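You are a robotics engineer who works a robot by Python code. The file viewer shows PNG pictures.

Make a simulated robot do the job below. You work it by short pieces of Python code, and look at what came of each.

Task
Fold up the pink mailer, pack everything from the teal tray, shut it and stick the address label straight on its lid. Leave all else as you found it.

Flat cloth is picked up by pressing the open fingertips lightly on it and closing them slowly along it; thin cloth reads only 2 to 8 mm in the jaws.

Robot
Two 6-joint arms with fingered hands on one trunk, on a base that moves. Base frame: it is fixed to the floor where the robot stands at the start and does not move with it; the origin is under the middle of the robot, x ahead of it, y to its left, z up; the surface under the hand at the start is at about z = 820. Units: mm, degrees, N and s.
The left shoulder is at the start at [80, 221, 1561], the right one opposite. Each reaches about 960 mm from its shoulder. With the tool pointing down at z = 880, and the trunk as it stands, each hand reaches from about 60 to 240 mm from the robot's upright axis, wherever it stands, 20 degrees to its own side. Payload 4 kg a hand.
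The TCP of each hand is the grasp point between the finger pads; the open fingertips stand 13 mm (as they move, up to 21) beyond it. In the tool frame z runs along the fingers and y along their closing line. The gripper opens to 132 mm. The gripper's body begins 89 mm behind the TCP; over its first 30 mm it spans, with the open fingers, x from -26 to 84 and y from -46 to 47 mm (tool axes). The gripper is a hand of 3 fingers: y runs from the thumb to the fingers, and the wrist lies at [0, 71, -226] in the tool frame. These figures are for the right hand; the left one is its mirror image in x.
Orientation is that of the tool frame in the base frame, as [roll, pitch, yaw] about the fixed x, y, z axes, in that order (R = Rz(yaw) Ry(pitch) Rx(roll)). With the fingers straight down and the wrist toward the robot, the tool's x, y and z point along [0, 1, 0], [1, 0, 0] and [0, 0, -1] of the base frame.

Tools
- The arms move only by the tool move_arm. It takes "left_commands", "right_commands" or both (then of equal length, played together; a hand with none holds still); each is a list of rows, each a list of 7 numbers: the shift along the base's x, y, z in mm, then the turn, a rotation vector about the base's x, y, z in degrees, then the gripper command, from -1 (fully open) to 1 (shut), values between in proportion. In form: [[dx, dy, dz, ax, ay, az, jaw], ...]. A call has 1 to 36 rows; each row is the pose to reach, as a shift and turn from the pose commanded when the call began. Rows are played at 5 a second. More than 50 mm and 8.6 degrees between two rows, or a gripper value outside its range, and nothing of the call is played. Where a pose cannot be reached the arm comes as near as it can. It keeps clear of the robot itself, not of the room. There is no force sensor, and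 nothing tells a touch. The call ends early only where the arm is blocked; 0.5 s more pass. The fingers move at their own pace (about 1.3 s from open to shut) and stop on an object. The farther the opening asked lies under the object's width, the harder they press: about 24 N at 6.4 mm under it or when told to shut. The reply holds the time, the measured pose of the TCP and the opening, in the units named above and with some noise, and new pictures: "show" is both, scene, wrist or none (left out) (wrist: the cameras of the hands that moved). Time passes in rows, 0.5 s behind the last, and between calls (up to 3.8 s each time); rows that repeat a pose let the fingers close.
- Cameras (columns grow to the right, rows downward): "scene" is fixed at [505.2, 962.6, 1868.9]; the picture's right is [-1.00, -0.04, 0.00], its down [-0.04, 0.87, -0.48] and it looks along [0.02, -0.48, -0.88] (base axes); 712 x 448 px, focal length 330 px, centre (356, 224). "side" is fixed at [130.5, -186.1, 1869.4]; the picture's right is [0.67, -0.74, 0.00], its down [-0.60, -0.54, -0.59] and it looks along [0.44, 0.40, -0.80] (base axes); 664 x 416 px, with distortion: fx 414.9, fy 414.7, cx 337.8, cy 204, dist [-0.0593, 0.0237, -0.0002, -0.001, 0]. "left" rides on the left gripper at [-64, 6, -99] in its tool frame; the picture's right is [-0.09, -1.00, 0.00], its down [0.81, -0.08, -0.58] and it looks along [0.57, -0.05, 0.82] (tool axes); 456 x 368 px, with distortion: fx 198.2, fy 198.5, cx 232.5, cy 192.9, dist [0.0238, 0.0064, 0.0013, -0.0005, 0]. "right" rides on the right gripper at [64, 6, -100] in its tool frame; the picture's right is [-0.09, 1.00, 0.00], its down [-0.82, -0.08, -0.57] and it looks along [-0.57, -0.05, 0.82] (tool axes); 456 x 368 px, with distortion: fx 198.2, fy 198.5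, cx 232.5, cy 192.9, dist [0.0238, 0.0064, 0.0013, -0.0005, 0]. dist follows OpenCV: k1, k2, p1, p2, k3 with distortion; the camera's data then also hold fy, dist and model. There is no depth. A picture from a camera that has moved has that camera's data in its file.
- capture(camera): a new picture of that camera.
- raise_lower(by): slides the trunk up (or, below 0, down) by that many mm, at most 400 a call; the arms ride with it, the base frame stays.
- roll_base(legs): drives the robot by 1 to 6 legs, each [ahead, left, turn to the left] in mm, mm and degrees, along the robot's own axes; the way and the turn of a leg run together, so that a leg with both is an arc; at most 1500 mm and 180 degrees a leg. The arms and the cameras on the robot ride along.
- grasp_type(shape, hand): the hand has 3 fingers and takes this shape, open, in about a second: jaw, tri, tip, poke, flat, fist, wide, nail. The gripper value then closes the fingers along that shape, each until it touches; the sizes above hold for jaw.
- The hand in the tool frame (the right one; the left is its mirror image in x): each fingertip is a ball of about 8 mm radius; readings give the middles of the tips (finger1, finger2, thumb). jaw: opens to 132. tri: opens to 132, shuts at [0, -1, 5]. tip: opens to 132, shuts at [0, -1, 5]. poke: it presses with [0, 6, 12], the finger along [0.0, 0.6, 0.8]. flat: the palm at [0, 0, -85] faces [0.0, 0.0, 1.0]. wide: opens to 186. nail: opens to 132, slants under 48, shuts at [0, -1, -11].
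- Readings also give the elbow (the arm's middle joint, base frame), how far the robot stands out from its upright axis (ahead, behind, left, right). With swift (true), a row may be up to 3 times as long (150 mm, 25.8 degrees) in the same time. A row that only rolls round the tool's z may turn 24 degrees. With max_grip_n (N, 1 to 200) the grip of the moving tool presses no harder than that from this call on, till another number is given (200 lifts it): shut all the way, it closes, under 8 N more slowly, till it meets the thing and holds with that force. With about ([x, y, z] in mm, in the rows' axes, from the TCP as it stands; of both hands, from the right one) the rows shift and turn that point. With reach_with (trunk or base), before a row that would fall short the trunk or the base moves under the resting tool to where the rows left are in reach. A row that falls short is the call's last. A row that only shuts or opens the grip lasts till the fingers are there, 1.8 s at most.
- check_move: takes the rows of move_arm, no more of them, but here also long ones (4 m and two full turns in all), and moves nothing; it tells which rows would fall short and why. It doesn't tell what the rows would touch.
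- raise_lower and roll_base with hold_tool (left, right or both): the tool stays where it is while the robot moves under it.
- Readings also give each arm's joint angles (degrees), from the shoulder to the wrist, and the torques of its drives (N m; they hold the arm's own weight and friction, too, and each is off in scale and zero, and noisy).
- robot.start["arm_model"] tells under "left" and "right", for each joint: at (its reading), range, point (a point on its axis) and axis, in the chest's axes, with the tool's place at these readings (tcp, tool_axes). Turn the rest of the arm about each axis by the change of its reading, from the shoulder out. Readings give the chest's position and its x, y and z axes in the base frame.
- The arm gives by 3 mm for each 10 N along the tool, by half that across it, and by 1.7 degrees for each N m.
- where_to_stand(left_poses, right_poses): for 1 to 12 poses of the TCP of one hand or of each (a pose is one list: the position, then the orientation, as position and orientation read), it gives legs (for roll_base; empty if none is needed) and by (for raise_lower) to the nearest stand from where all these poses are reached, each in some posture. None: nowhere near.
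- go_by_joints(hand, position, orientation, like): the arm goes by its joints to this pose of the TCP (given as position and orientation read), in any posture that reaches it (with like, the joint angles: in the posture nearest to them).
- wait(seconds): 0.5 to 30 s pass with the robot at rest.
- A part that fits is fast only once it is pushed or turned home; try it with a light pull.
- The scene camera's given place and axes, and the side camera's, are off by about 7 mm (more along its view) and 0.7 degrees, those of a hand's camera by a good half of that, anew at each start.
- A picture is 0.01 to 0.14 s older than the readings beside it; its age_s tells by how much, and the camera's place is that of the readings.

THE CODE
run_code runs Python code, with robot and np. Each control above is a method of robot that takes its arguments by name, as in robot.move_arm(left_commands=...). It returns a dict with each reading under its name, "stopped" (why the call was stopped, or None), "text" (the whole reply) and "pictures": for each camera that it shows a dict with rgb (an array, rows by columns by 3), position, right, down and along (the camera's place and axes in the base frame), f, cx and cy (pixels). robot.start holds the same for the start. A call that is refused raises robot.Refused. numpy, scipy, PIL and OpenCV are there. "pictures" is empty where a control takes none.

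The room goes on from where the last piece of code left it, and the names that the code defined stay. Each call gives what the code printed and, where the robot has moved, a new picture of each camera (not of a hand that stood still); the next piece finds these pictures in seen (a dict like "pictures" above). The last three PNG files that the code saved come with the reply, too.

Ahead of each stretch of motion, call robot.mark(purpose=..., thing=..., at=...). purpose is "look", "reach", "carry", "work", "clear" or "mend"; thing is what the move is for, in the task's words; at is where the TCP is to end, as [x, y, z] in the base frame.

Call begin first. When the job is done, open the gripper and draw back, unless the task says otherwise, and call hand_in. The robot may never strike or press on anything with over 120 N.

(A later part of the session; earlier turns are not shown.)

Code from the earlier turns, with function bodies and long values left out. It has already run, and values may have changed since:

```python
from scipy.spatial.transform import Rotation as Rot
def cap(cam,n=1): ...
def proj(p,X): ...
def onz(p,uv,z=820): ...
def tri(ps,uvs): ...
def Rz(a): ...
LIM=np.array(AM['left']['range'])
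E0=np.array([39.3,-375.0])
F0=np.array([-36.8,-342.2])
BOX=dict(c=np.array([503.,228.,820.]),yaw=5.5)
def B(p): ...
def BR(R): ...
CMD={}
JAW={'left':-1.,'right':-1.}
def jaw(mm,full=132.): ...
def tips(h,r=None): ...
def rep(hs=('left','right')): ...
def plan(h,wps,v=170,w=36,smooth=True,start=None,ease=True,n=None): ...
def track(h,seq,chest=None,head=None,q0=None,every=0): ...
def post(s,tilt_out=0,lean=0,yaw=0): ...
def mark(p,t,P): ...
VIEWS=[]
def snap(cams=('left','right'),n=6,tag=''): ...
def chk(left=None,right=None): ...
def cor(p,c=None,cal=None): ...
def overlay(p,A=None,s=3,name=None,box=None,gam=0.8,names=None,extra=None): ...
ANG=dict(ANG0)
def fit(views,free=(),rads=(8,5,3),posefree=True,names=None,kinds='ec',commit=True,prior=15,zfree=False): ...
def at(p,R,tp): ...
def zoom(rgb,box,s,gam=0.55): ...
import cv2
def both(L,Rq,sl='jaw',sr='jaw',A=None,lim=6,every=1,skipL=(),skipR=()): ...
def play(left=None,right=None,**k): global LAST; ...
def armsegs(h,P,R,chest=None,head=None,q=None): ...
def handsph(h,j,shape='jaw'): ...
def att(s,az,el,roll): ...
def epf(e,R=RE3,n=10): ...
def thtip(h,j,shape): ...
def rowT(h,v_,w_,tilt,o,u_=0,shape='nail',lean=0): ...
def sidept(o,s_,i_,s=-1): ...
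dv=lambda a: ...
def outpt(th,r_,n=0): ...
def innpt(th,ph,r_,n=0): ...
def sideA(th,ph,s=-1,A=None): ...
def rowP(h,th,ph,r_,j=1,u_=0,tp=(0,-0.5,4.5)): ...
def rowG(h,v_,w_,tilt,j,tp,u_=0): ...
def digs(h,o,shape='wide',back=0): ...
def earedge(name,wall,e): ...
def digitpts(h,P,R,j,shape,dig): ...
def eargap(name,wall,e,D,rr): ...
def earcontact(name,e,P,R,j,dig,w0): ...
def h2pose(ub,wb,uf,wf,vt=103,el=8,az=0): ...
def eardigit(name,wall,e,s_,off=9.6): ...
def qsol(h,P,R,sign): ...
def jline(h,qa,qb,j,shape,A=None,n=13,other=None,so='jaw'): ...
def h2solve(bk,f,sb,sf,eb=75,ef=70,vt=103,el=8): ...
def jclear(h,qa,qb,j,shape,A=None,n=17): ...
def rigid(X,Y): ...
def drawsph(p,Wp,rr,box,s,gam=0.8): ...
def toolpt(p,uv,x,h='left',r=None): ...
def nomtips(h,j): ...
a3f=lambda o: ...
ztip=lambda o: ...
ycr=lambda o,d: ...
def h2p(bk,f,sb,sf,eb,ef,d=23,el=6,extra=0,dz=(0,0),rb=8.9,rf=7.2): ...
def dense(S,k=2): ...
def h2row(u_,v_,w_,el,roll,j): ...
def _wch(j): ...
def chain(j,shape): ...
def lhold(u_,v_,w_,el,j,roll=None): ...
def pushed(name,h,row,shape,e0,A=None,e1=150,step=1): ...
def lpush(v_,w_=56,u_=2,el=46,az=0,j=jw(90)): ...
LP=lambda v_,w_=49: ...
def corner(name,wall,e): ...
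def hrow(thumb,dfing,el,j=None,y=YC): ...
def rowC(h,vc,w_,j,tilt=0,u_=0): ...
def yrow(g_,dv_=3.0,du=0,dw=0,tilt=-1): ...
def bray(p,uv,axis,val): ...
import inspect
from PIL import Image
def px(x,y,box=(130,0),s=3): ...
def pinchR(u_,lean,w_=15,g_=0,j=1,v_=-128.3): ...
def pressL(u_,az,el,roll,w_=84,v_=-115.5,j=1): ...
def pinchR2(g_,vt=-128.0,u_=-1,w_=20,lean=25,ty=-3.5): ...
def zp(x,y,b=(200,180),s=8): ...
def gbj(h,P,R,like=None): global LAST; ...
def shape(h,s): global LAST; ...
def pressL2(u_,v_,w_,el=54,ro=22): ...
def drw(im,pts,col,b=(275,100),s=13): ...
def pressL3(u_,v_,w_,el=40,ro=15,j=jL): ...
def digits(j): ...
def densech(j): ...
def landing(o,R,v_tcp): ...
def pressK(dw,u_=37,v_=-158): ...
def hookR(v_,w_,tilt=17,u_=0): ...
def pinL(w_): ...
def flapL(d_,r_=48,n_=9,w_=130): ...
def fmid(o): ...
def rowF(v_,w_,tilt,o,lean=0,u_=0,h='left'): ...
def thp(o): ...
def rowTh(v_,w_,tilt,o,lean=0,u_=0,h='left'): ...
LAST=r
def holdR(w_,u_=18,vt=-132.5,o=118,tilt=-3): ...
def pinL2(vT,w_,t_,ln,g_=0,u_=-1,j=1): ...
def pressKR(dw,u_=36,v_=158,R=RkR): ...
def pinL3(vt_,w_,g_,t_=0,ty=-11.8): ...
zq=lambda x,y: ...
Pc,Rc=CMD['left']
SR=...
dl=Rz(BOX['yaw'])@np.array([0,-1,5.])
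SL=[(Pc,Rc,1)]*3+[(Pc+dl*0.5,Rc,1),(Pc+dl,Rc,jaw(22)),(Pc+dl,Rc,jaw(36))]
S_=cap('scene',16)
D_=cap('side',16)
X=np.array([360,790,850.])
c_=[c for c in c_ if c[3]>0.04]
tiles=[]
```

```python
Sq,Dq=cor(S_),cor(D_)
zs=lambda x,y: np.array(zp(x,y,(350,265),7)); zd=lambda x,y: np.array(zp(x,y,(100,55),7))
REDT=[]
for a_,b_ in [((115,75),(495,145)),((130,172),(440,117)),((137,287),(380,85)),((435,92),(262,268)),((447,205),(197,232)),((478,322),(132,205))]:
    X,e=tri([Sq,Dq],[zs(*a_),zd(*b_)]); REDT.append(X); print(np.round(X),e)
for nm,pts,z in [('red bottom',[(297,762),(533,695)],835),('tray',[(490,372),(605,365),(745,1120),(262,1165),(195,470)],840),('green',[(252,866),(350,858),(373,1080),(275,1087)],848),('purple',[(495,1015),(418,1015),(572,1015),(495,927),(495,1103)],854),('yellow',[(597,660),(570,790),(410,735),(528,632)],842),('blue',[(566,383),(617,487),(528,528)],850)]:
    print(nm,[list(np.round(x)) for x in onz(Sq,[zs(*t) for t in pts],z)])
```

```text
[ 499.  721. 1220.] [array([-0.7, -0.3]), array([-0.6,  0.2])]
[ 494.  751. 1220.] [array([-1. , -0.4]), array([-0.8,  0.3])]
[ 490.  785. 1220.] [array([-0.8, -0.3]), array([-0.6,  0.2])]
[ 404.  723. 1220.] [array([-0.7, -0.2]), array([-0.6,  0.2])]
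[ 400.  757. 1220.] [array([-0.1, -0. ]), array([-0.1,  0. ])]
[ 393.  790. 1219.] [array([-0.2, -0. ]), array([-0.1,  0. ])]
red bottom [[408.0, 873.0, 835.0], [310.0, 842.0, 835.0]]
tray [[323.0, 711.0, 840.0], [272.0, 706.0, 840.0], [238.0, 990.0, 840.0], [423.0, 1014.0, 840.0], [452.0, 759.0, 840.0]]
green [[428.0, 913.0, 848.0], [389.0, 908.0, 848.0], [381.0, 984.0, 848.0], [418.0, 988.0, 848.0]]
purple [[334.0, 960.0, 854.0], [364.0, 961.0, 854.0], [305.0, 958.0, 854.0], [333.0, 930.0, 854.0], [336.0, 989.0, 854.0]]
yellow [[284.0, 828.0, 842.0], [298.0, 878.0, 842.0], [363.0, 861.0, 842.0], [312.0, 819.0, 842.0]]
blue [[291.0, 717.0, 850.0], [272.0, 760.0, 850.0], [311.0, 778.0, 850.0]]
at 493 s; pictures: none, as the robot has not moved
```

```python
def down(phi,tilt=0,taz=0):
    """world attitude: fingers toward azimuth phi; the hand leans by tilt toward azimuth taz"""
    y=np.array([np.cos(np.radians(phi)),np.sin(np.radians(phi)),0]); z=np.array([0,0,-1.]); R=np.c_[np.cross(y,z),y,z]
    ax=np.array([-np.sin(np.radians(taz)),np.cos(np.radians(taz)),0]); return Rot.from_rotvec(ax*np.radians(tilt)).as_matrix()@R
from scipy.spatial import cKDTree
def prism(Q0,Q1,n=14):
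    pts=[]
    for t in np.linspace(0,1,30):
        Q=np.array(Q0)*(1-t)+np.array(Q1)*t
        for a in np.linspace(0,1,n):
            for b in np.linspace(0,1,n): pts.append((Q[0]*(1-a)+Q[1]*a)*(1-b)+(Q[3]*(1-a)+Q[2]*a)*b)
    return np.array(pts)
REDP=prism([(330,777,826),(428,808,826),(408,873,826),(310,842,826)],[(404,723,1220),(499,721,1220),(490,785,1220),(393,790,1220)]); REDK=cKDTree(REDP)
def wsph(h,P,R,j,shape='jaw',arm=True):
    S=handsph(h,j,shape); nm=[s[0] for s in S]; X=list(P+np.array([s[1] for s in S])@R.T); rr=[s[2] for s in S]
    if arm:
        Sh,E,W=armsegs(h,P,R)
        for t in np.linspace(0,1,9): nm.append('fore'); X.append(E+(W-E)*t); rr.append(55 if t<0.2 else 42)
    return nm,np.array(X),np.array(rr)
def redclr(s,h='left',K=None,shape='jaw'):
    nm,X,rr=wsph(h,*s,shape); d=(K or REDK).query(X)[0]-rr; i=d.argmin(); return round(d[i]),nm[i]
Pc,Rc=CMD['left']
look=(np.array([290,690,950.]),down(-66),jaw(75))
WL=[(Pc-Rc[:,2]*45+[0,0,5],Rc,jaw(40),130),(B([-30,128,108]),BR(post(1,2,20,90)),jaw(50)),(np.array([390,520,955.]),down(-76,8,180),jaw(70)),look]
SL=plan('left',WL,v=220)
SR=plan('right',[(*at([-5,-130,150],att(-1,6,40,18),[0,0,0]),None),(*at([-25,-235,155],att(-1,6,48,10),[0,0,0]),None)],v=170)
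both(SL,SR,'jaw','jaw',None,6); print([redclr(s) for s in SL[-5:]]); track('left',SL,every=4); track('right',SR)
if chk(SL,SR):
    mark('reach','blue box in the teal tray',look[0])
    r=play(SL,SR); rep(('left',))
    V=snap(('left',),8); Image.fromarray(zoom(V['left']['rgb'],(0,0,456,368),3,0.7)).save('z.png')
```

```text
hand-hand min (82, 'wrist', 'f11') row 0 of 14
[(121, 'th1'), (96, 'th1'), (80, 'th1'), (71, 'neck'), (68, 'neck')]
left 0 [-31.  -3.  81. -46. -83. -43.] m 32
left 4 [-25.  -9. 104. -41. -98. -63.] m 17
left 8 [  3. -17. 115. -39. -94. -86.] m 21
left 12 [  33.  -15.  112.  -38.  -85. -107.] m 30
left 13 [  37.  -14.  111.  -38.  -84. -109.] m 31
left 14 rows, margin 16.4 max step 8.0 end [  37.  -14.  111.  -38.  -84. -109.]
right 8 rows, margin 20.4 max step 4.6 end [  20.   -3.  104.    4.  -95. -109.]
check: ok
t 496.2 stopped None chest [48.3, 201.8, 1542.7]
left tcpB [-208.9  467.4  128. ] err [-1.8 -2.7  0. ] [-0.   0.1  0.1] open 73.0 jaw
   tips tool [[-12.0, 43.8, 5.5], [12.6, 45.1, 5.4], [-0.3, -45.6, 3.0]] 
   tips box [[-204.7, 422.2, 122.5], [-181.2, 429.6, 122.6], [-225.2, 510.0, 125.0]]
   q [36.7, -14.2, 0.0, 111.8, -37.8, -84.4, -109.0] tau [-1.76, 3.16, -1.53, 6.9, -0.6, 0.29, -0.14]
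at 496 s; pictures: scene, right, left, side, z.png
```

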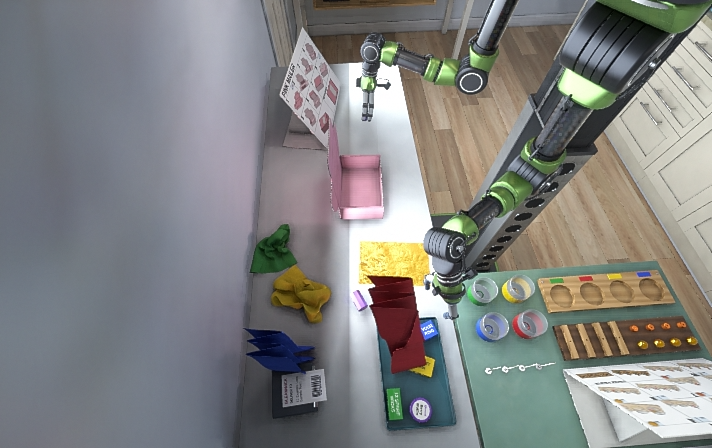

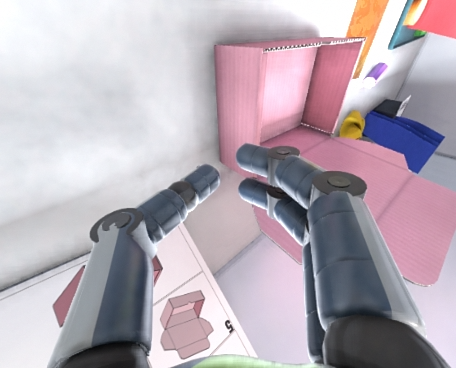

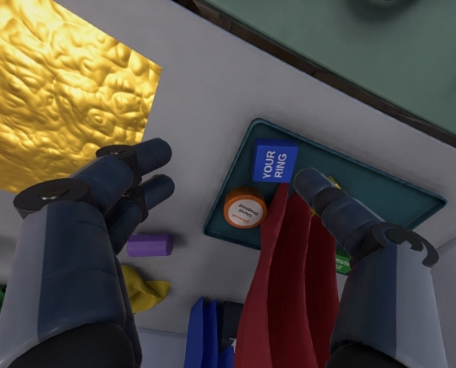

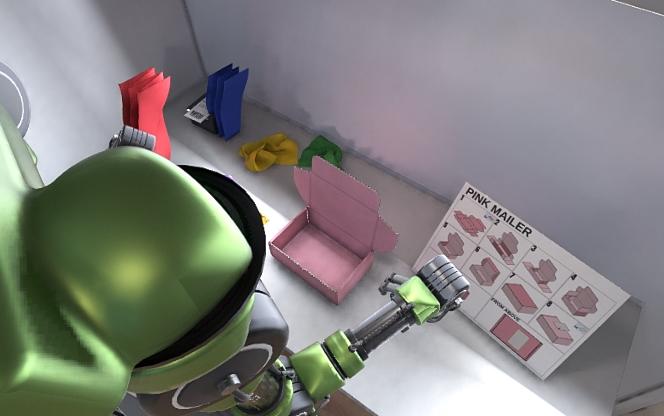

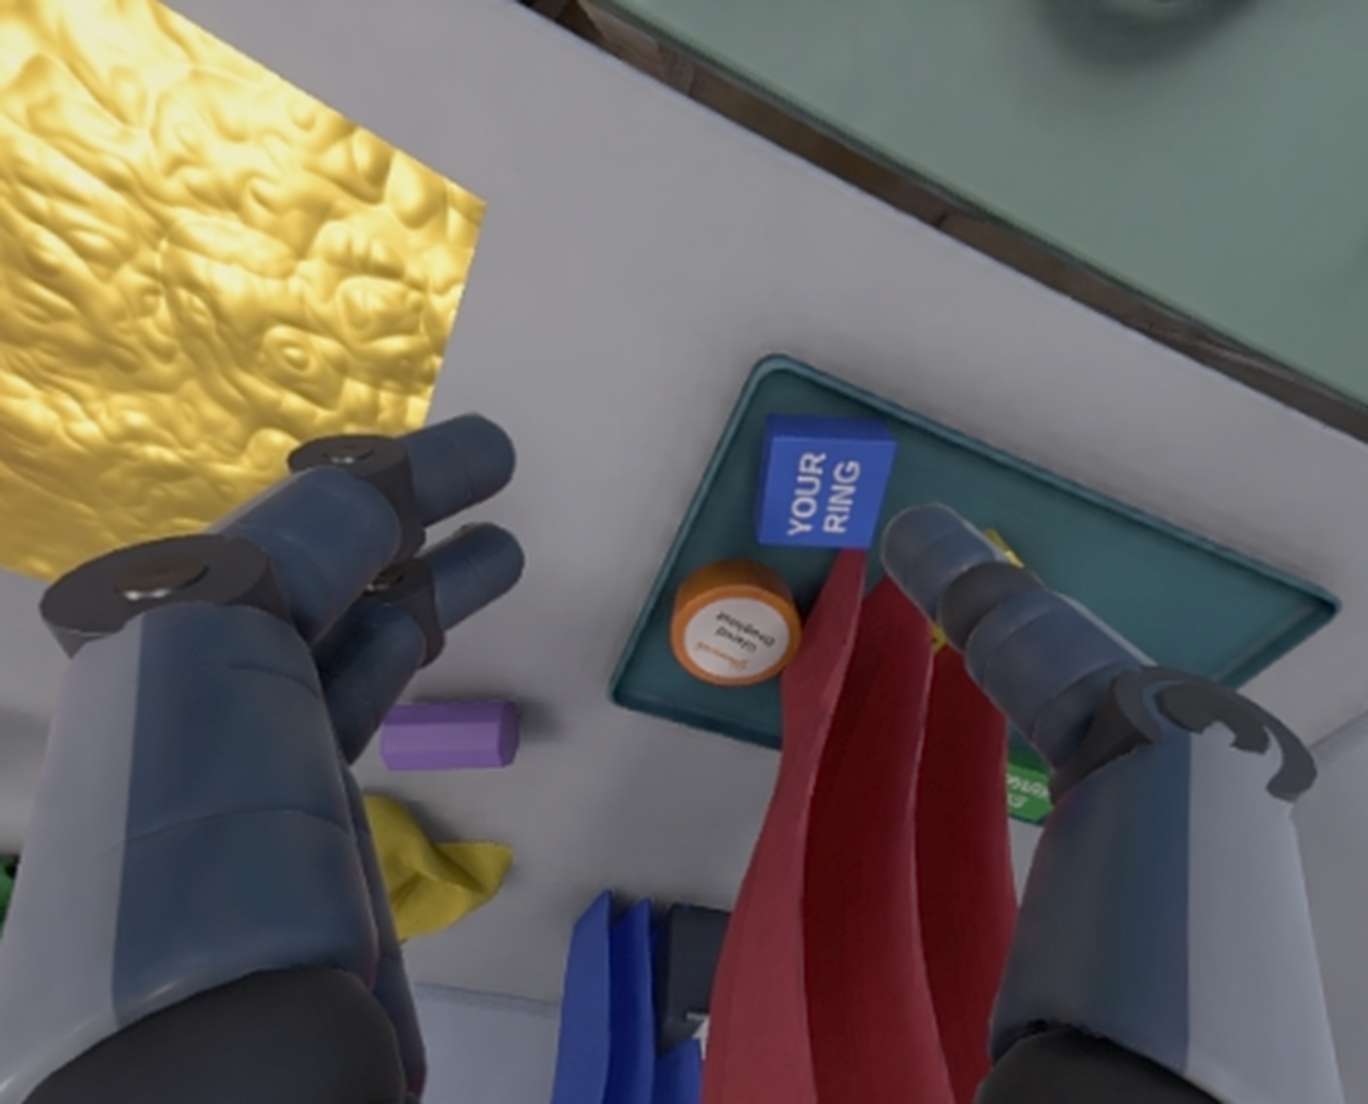

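```python
Lq=cor(V['left']); VL1=V['left']; zl=lambda x,y: np.array(zp(x,y,(0,0),3))
for a_,b_ in [((566,383),(769,437)),((617,487),(896,440)),((528,528),(866,549)),((603,368),(775,356)),((742,1112),(1338,603)),((597,660),(992,532))]:
    X,e=tri([Sq,Lq],[zs(*a_),zl(*b_)]); print(np.round(X,1),e)
for z in (852,856,860):
    print(z,'blue',[list(np.round(x)) for x in onz(Lq,[zl(*t) for t in [(769,437),(896,440),(866,549),(758,544)]],z)])
print('blue bottom',[list(np.round(x)) for x in onz(Lq,[zl(*t) for t in [(768,416),(883,421)]],825)])
for z in (850,854,858):
    T=onz(Lq,[zl(*t) for t in [(673,636),(801,634),(737,586),(740,686)]],z); print(z,'tin',np.round(T[:,:2].mean(0)),np.round(np.linalg.norm(T[0]-T[1])),np.round(np.linalg.norm(T[2]-T[3])))
print('tin bottom near',np.round(onz(Lq,[zl(735,560)],825)))
print('rim',[list(np.round(x)) for x in onz(Lq,[zl(*t) for t in [(775,356),(610,697),(1338,603),(780,748)]],838)])
im=zoom(V['left']['rgb'],(200,110,400,368),5,0.7)
for pts,col in ((REDP[::37],(0,255,0)),):
    for u_,v_ in (proj(Lq,pts)+0.5-[200,110])*5-0.5:
        if 0<u_<im.shape[1] and 0<v_<im.shape[0]: cv2.circle(im,(int(u_),int(v_)),2,col,-1)
Image.fromarray(im).save('z.png')
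```

```text
[291.2 717.3 851. ] [array([0.1, 0.1]), array([-0.5,  0.1])]
[271.3 759.2 846.4] [array([0.1, 0.1]), array([-0.3,  0.1])]
[311.4 777.9 848.7] [array([-0.2, -0.1]), array([ 0.4, -0.1])]
[270.6 707.  836.5] [array([0.4, 0.3]), array([-1.3,  0.5])]
[238.3 987.6 832.1] [array([-0.5, -0.1]), array([ 1.2, -0.4])]
[283.8 826.9 835. ] [array([-0.5, -0.2]), array([ 1.2, -0.5])]
852 blue [[291.0, 717.0, 852.0], [270.0, 757.0, 852.0], [311.0, 776.0, 852.0], [329.0, 738.0, 852.0]]
856 blue [[289.0, 716.0, 856.0], [269.0, 755.0, 856.0], [309.0, 773.0, 856.0], [327.0, 736.0, 856.0]]
860 blue [[288.0, 715.0, 860.0], [269.0, 753.0, 860.0], [307.0, 771.0, 860.0], [325.0, 734.0, 860.0]]
blue bottom [[291.0, 721.0, 825.0], [271.0, 761.0, 825.0]]
850 tin [375. 756.] 56.0 58.0
854 tin [372. 754.] 55.0 57.0
858 tin [369. 752.] 54.0 55.0
tin bottom near [[354. 744. 825.]]
rim [[269.0, 708.0, 838.0], [449.0, 727.0, 838.0], [239.0, 978.0, 838.0], [439.0, 823.0, 838.0]]
at 496 s; pictures: z.png
```

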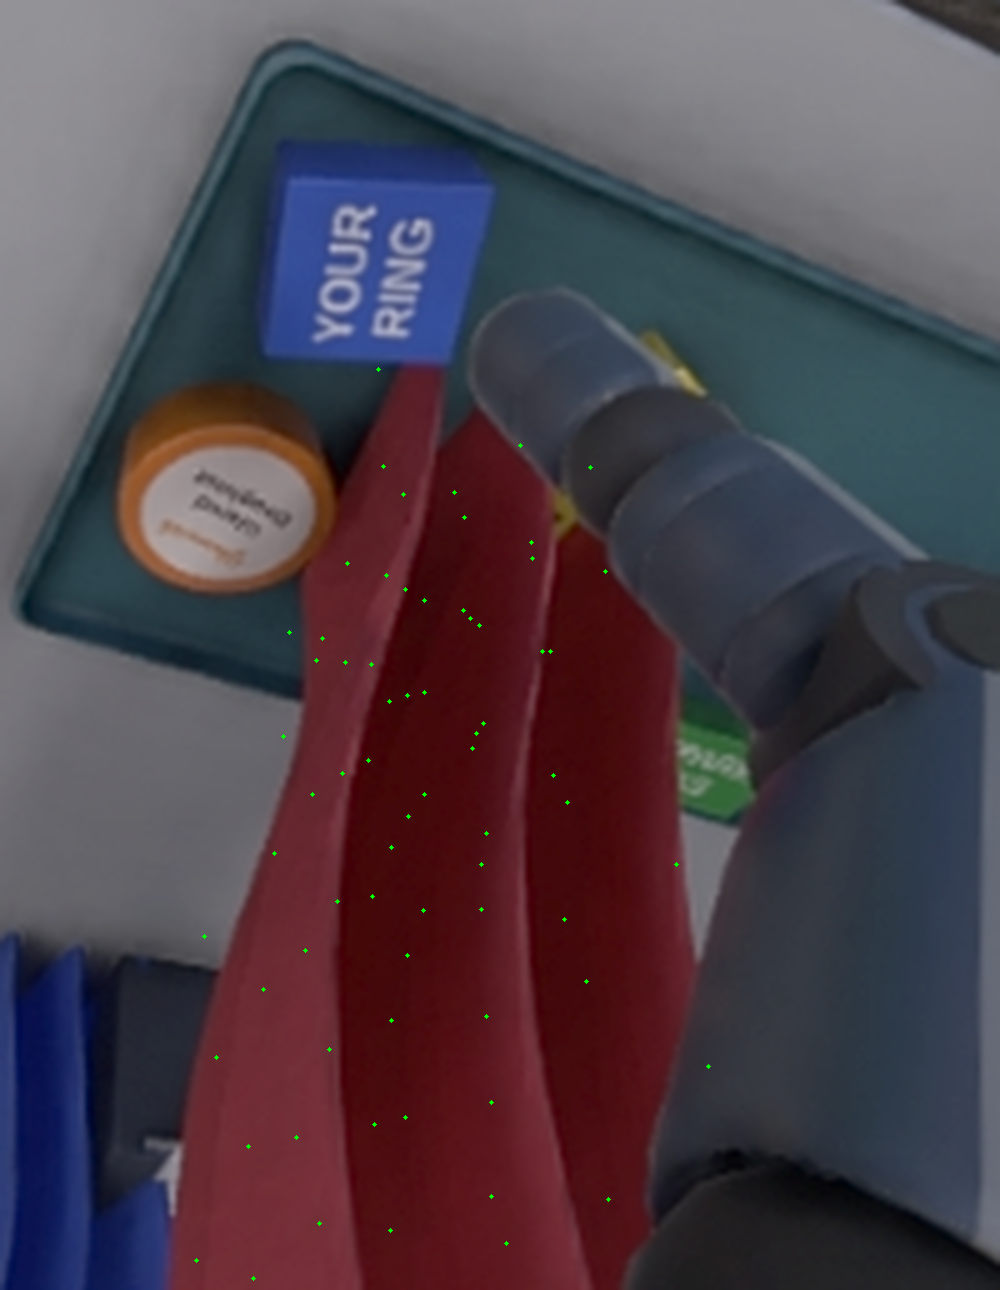

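```python
REDP=np.vstack([REDP,prism([(320,783,826),(425,800,826),(408,873,826),(308,842,826)],[(338,772,930),(440,785,930),(430,852,930),(330,830,930)],10)]); REDK=cKDTree(REDP)
Rb=down(-64); cb=np.array([301,747.5,0])+3*np.array([0.9,0.44,0])
hov=(cb+[0,0,876],Rb,jaw(55))
SL=plan('left',[(cb+[-2,-10,905],Rb,jaw(60)),hov],v=140)
print([redclr(s) for s in SL],redclr((cb+[0,0,848],Rb,jaw(55))))
if chk(SL,None):
    mark('reach','blue box in the teal tray',cb+[0,0,848])
    r=play(SL,None); print(np.round(tips('left'),1),LAST['left_opening'])
    V=snap(('left',),8); Image.fromarray(zoom(V['left']['rgb'],(80,20,420,300),4,0.7)).save('z.png')
```

```text
[(60, 'neck'), (46, 'neck'), (36, 'wrist'), (27, 'wrist'), (24, 'wrist')] (22, 'wrist')
check: ok
[[305.8 712.  869.1]
 [328.2 722.4 870.6]
 [285.2 780.7 871.7]] 53.5
at 498 s; pictures: scene, left, side, z.png
```

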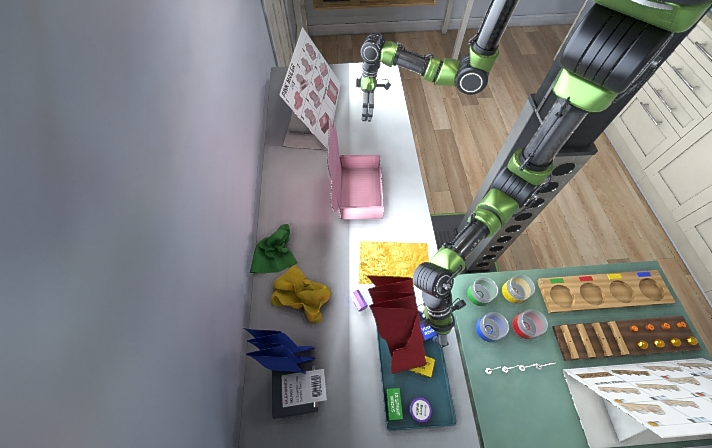

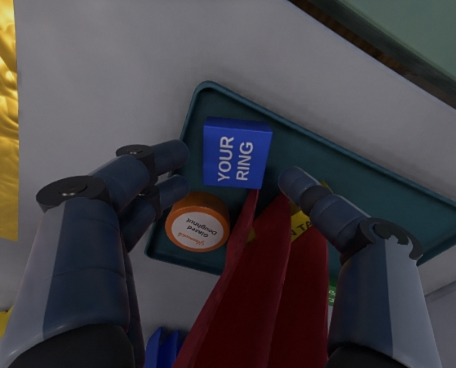

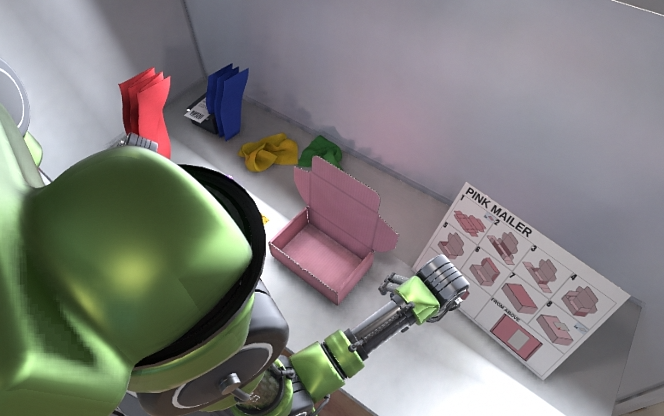

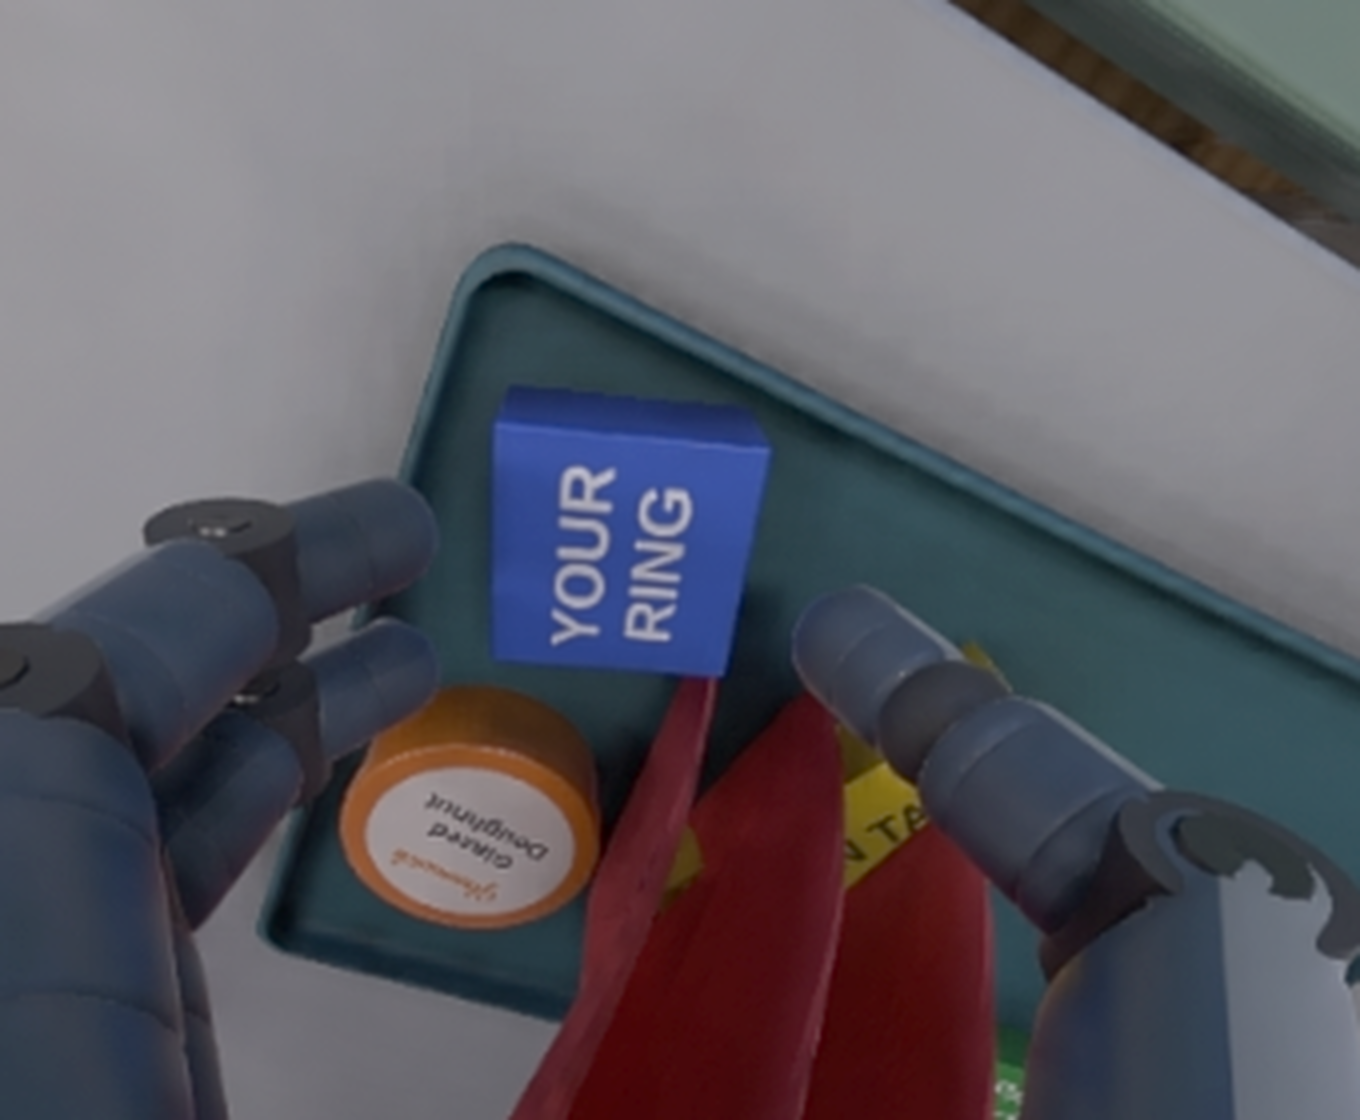

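```python
import inspect
rep()
print(CMD, JAW)
V=snap(('left','scene','side'),6)
Image.fromarray(zoom(V['left']['rgb'],(0,0,456,368),2,0.7)).save('a.png')
Image.fromarray(zoom(V['scene']['rgb'],(300,60,480,250),5,0.7)).save('b.png')
Image.fromarray(zoom(V['side']['rgb'],(0,0,664,416),2,0.7)).save('c.png')
```

```text
t 497.8 stopped None chest [48.7, 202.2, 1542.7]
left tcpB [-192.2  528.1   53.8] err [-2.3  0.1 -0.2] [ 0.  -0.1  0.2] open 53.5 jaw
   tips tool [[-12.3, 35.0, 6.7], [12.4, 35.5, 5.2], [-0.4, -35.8, 4.1]] 
   tips box [[-190.0, 491.1, 47.1], [-167.0, 500.2, 48.6], [-206.4, 561.0, 49.7]]
   q [42.5, -5.0, 0.0, 90.8, -38.6, -72.7, -104.5] tau [-1.63, 6.48, -1.66, 7.36, -0.62, 0.24, -0.12]
right tcpB [ -22.7 -234.4  155.2] err [2.3 0.6 0.2] [-0.1 -0.  -0.2] open 9.4 jaw
   tips tool [[11.7, 12.7, 5.2], [-12.6, 13.2, 5.5], [0.6, -15.0, 4.2]] 
   tips box [[-35.1, -221.7, 158.3], [-11.0, -220.6, 161.3], [-21.5, -242.8, 142.1]]
   q [20.2, -3.0, 0.0, 103.8, 3.6, -94.8, -108.8] tau [-0.29, 9.06, 0.62, 7.24, 0.19, -0.05, 0.09]
{'left': (array([303.7 , 748.82, 876.  ]), array([[ 0.9 ,  0.44,  0.  ],
       [ 0.44, -0.9 ,  0.  ],
       [ 0.  ,  0.  , -1.  ]])), 'right': (array([514.21,  -2.87, 977.  ]), array([[-0.99, -0.14,  0.03],
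       [-0.09,  0.74,  0.67],
       [-0.12,  0.66, -0.74]]))} {'left': 0.16666666666666663, 'right': 0.8484848484848485}
at 498 s; pictures: a.png, b.png, c.png
```

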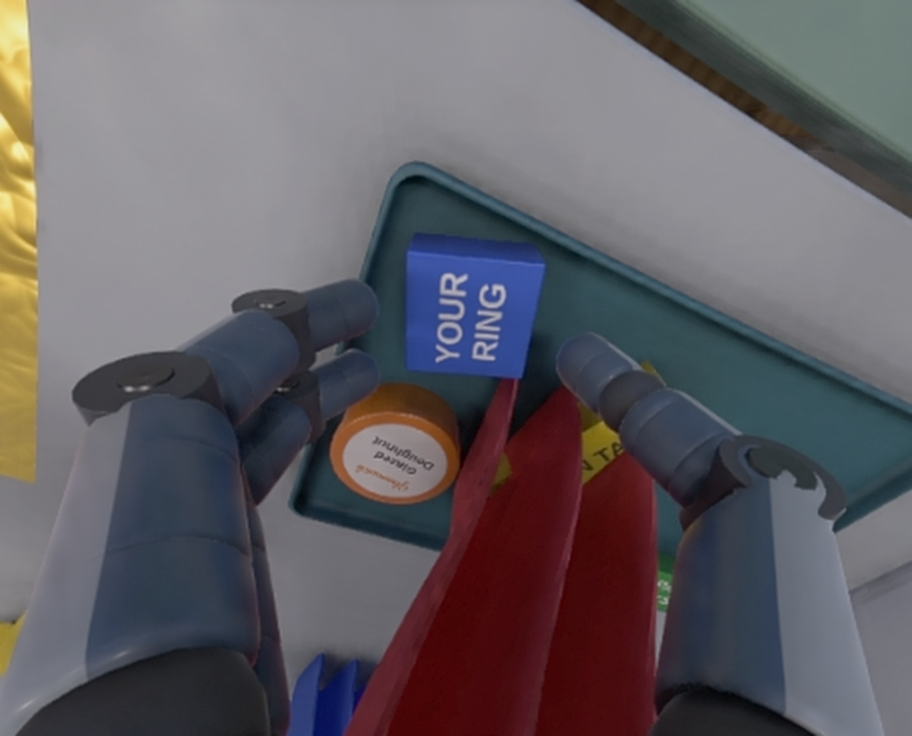

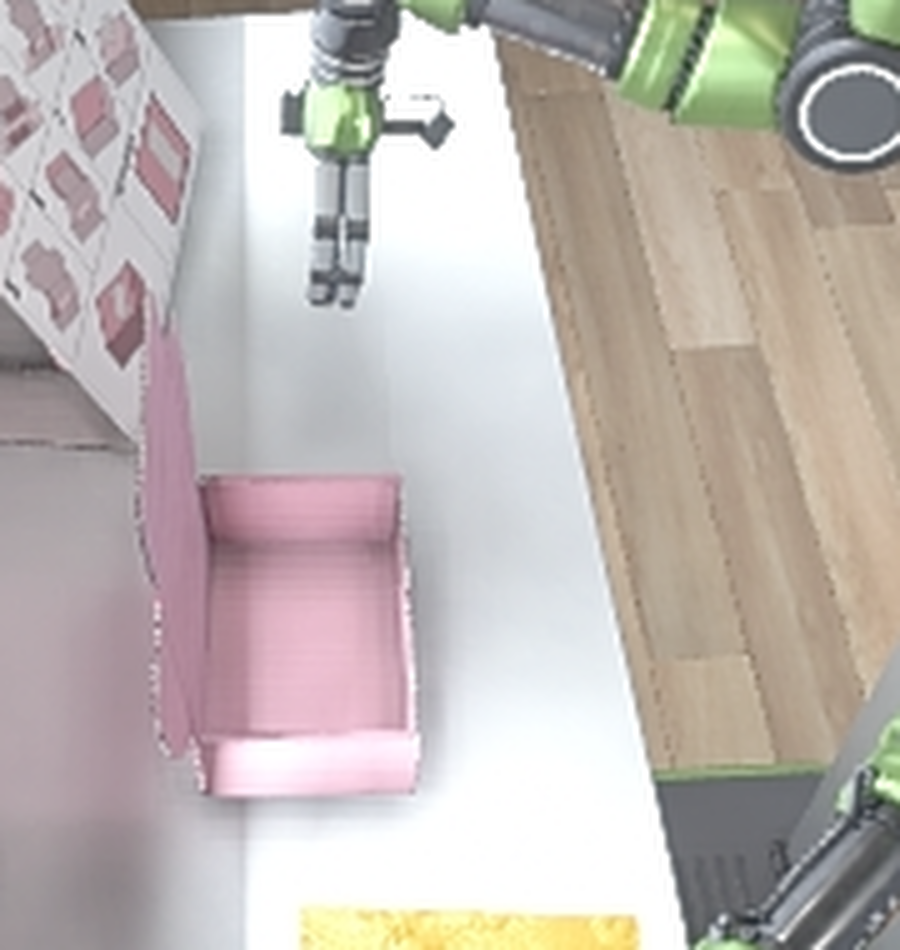

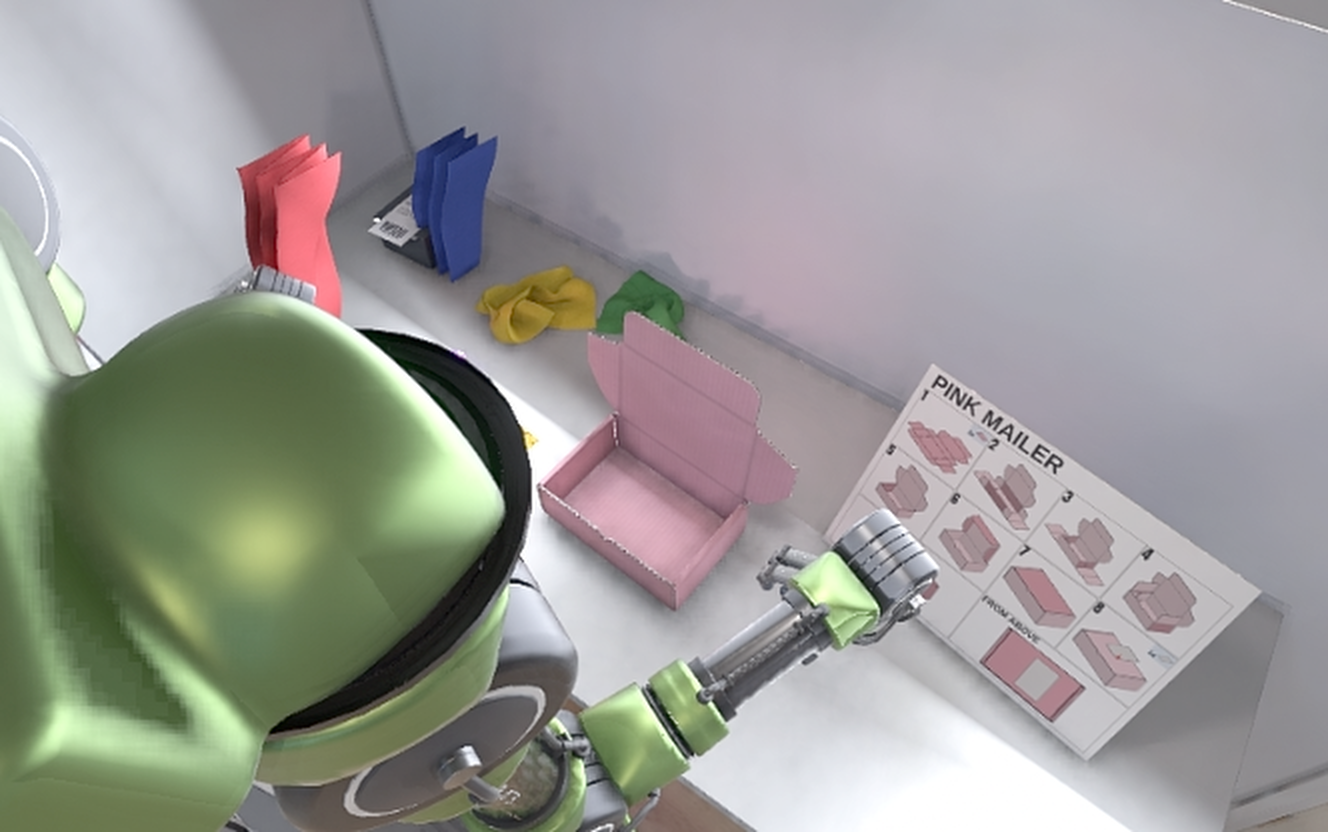

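```python
Image.fromarray(zoom(V['scene']['rgb'],(0,0,712,448),2,0.8)).save('a.png')
Image.fromarray(zoom(V['scene']['rgb'],(250,230,500,448),5,0.8)).save('b.png')
Image.fromarray(zoom(V['side']['rgb'],(400,170,650,390),5,0.9)).save('c.png')
```

```text
at 498 s; pictures: a.png, b.png, c.png
```

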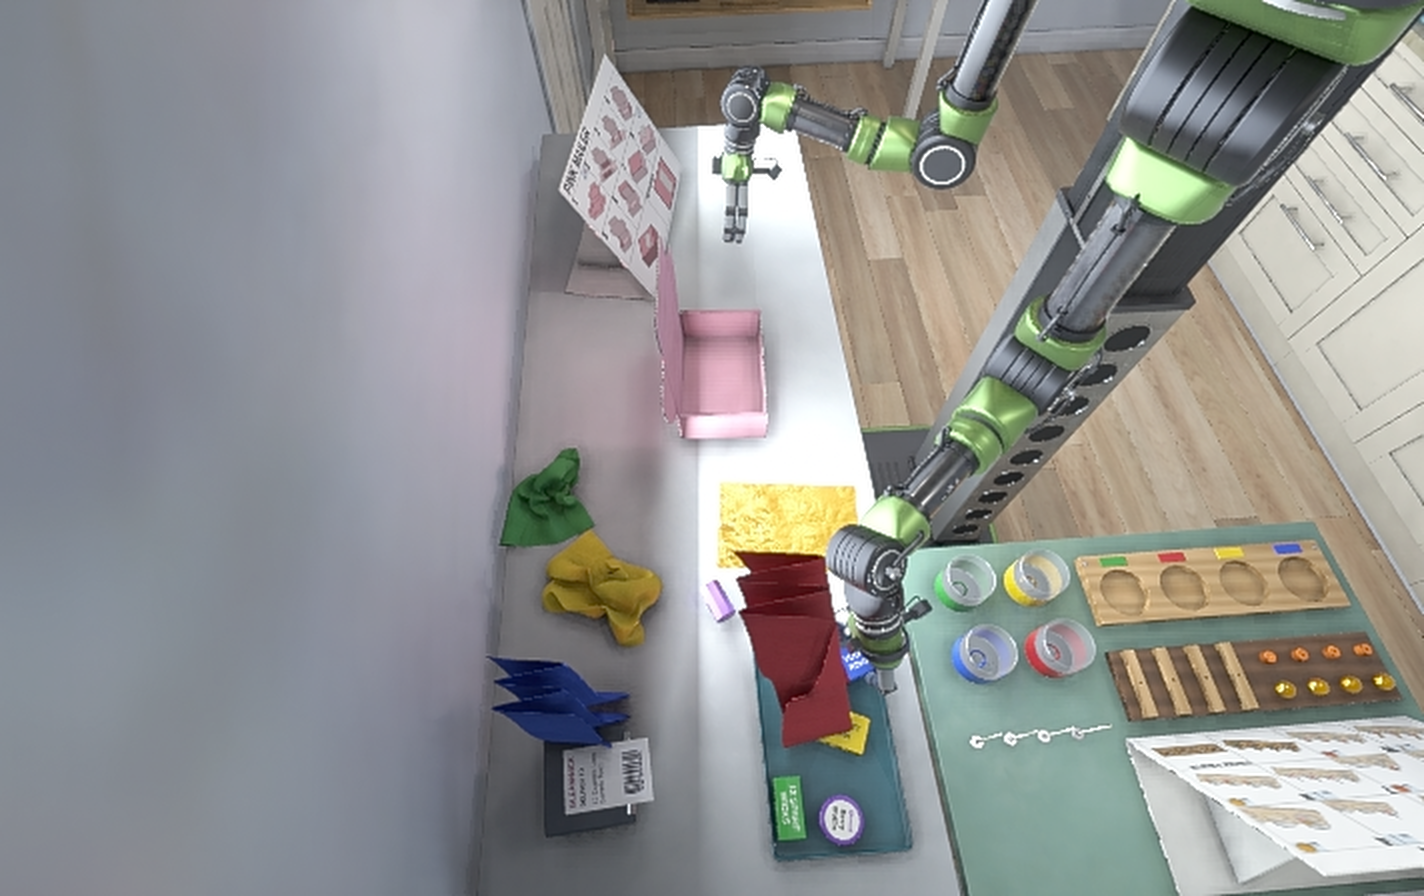

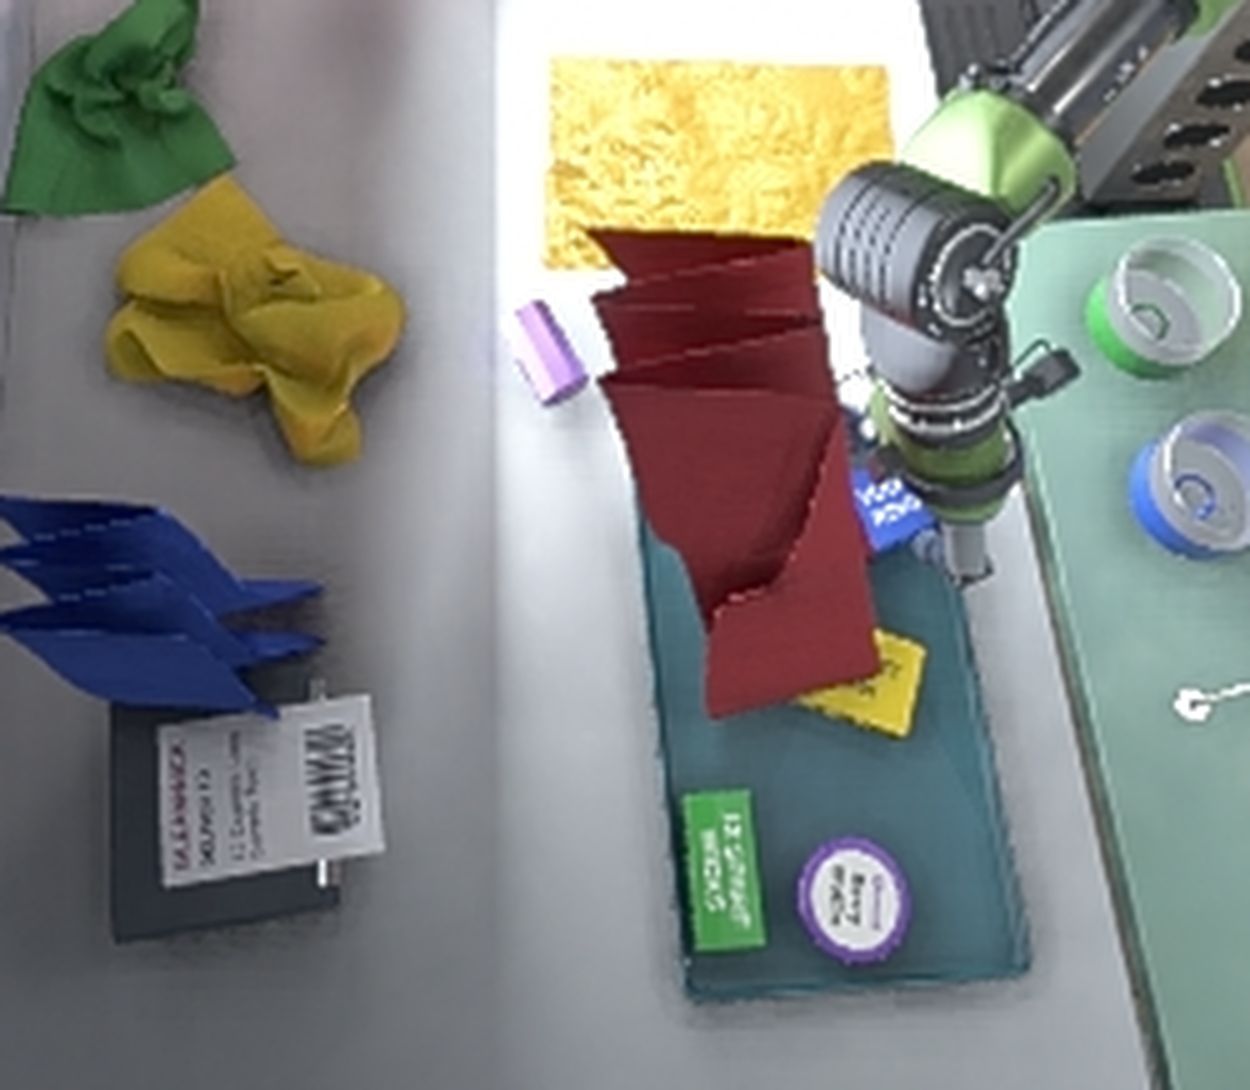

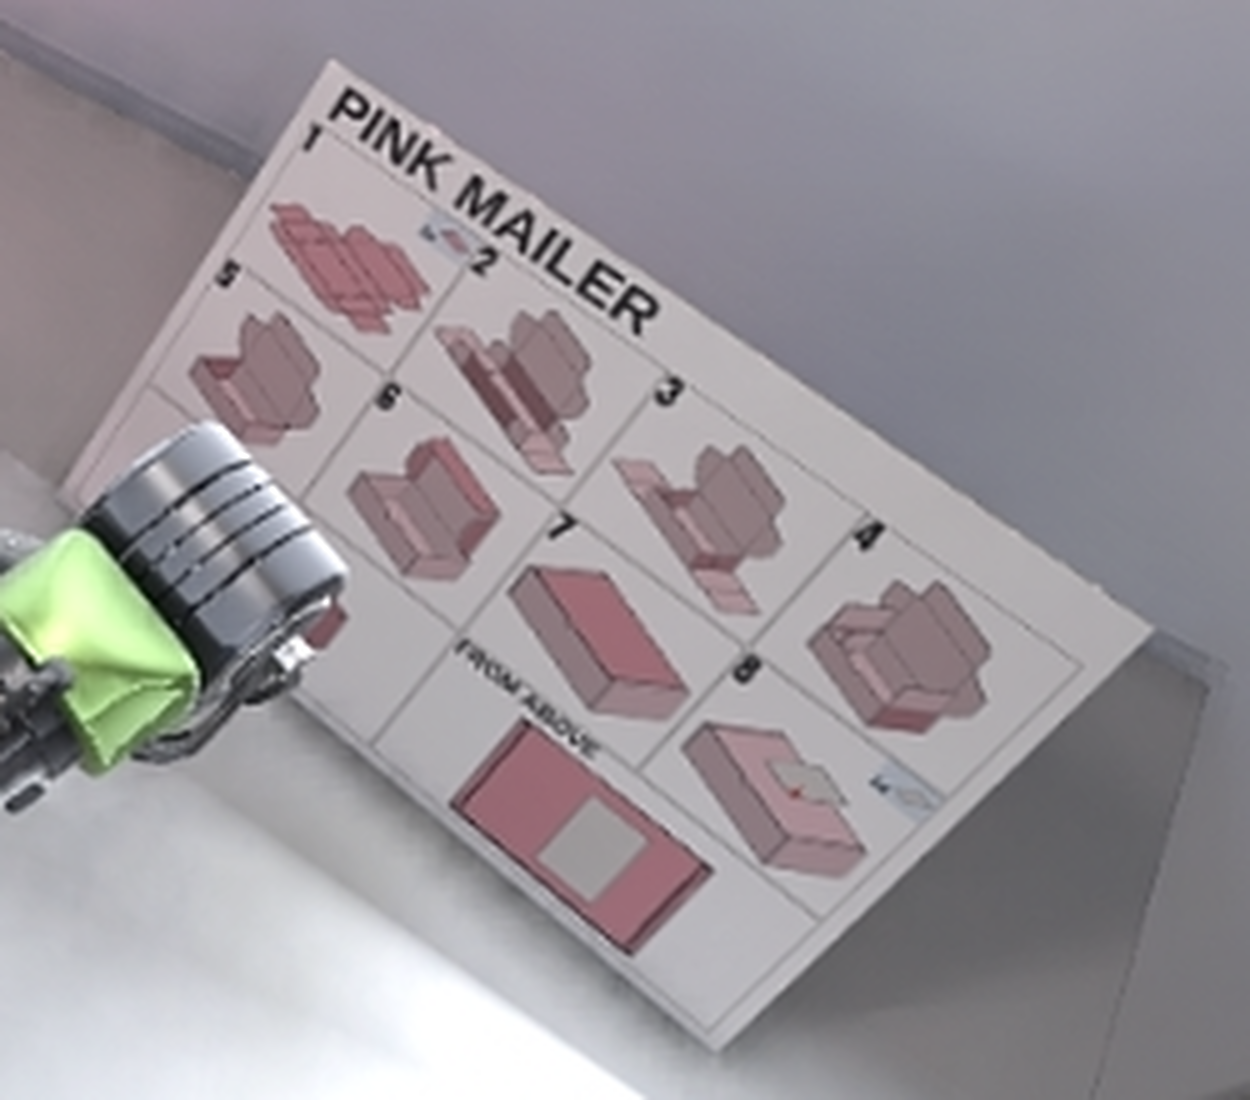

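```python
Pg=cb+[0,0,848.5]
L=plan('left',[(Pg,Rb,None)],v=60)
L+= [(Pg,Rb,jaw(30))]
print([redclr(s) for s in L])
Rp=down(-86.55)
Pp=B([-24,-50,26.3])
L2=plan('left',[(Pg+[0,-3,40],Rb,None,110),(np.array([315,660,935.]),down(-68),None),(B([-50,60,125]),down(-82),None),(B([-24,-48,95]),Rp,None),(Pp,Rp,None,90)],v=230,start=L[-1])
print([redclr(s) for s in L2]); track('left',L+L2); both(L+L2,None); chk(L+L2)
mark('reach','blue ring box',Pg)
play(L,max_grip_n=10); rep(('left',))
```

```text
[(24, 'wrist'), (24, 'wrist'), (22, 'wrist'), (22, 'wrist'), (22, 'wrist')]
[(23, 'wrist'), (25, 'wrist'), (29, 'wrist'), (39, 'neck'), (59, 'body'), (81, 'body'), (106, 'body'), (134, 'body'), (165, 'body'), (197, 'body'), (232, 'body'), (267, 'body'), (302, 'neck'), (337, 'neck'), (345, 'fore'), (352, 'fore'), (360, 'fore'), (373, 'fore'), (380, 'fore'), (381, 'fore'), (383, 'fore'), (385, 'fore'), (388, 'fore'), (390, 'fore')]
left 29 rows, margin -2.2 max step 10.2 end [-44.  28.  42. -29. -97. -45.]
hand-hand min (64, 'wrist', 'f21') row 28 of 29
check: left hand would fall short: row 19, 20, 21, 22, 23 (row 19: joint 5 at its end (1 is at the shoulder); short by 10.0 mm and 0.0 degrees; another posture of the arm reaches the last pose; with reach_with the robot looks for a place from which the rows are in reach)
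left fingertips at the last pose, as now bent (base frame): [[494.0, 146.0, 842.0], [518.0, 148.0, 843.0], [502.0, 218.0, 844.0]]
t 499.9 stopped None chest [48.6, 202.1, 1542.7]
left tcpB [-190.5  527.2   26.8] err [-0.6 -0.8  0.3] [ 0.1 -0.   0.2] open 41.7 jaw
   tips tool [[-12.1, 28.5, 5.0], [12.1, 29.3, 5.6], [-1.0, -28.2, 3.5]] 
   tips box [[-190.7, 496.3, 21.7], [-168.1, 504.9, 21.2], [-202.4, 552.8, 23.3]]
   q [42.3, -4.0, 0.0, 84.9, -39.7, -69.0, -101.1] tau [-1.52, 6.73, -1.55, 6.72, -0.58, 0.12, -0.15]
at 500 s; pictures: scene, left, side
```

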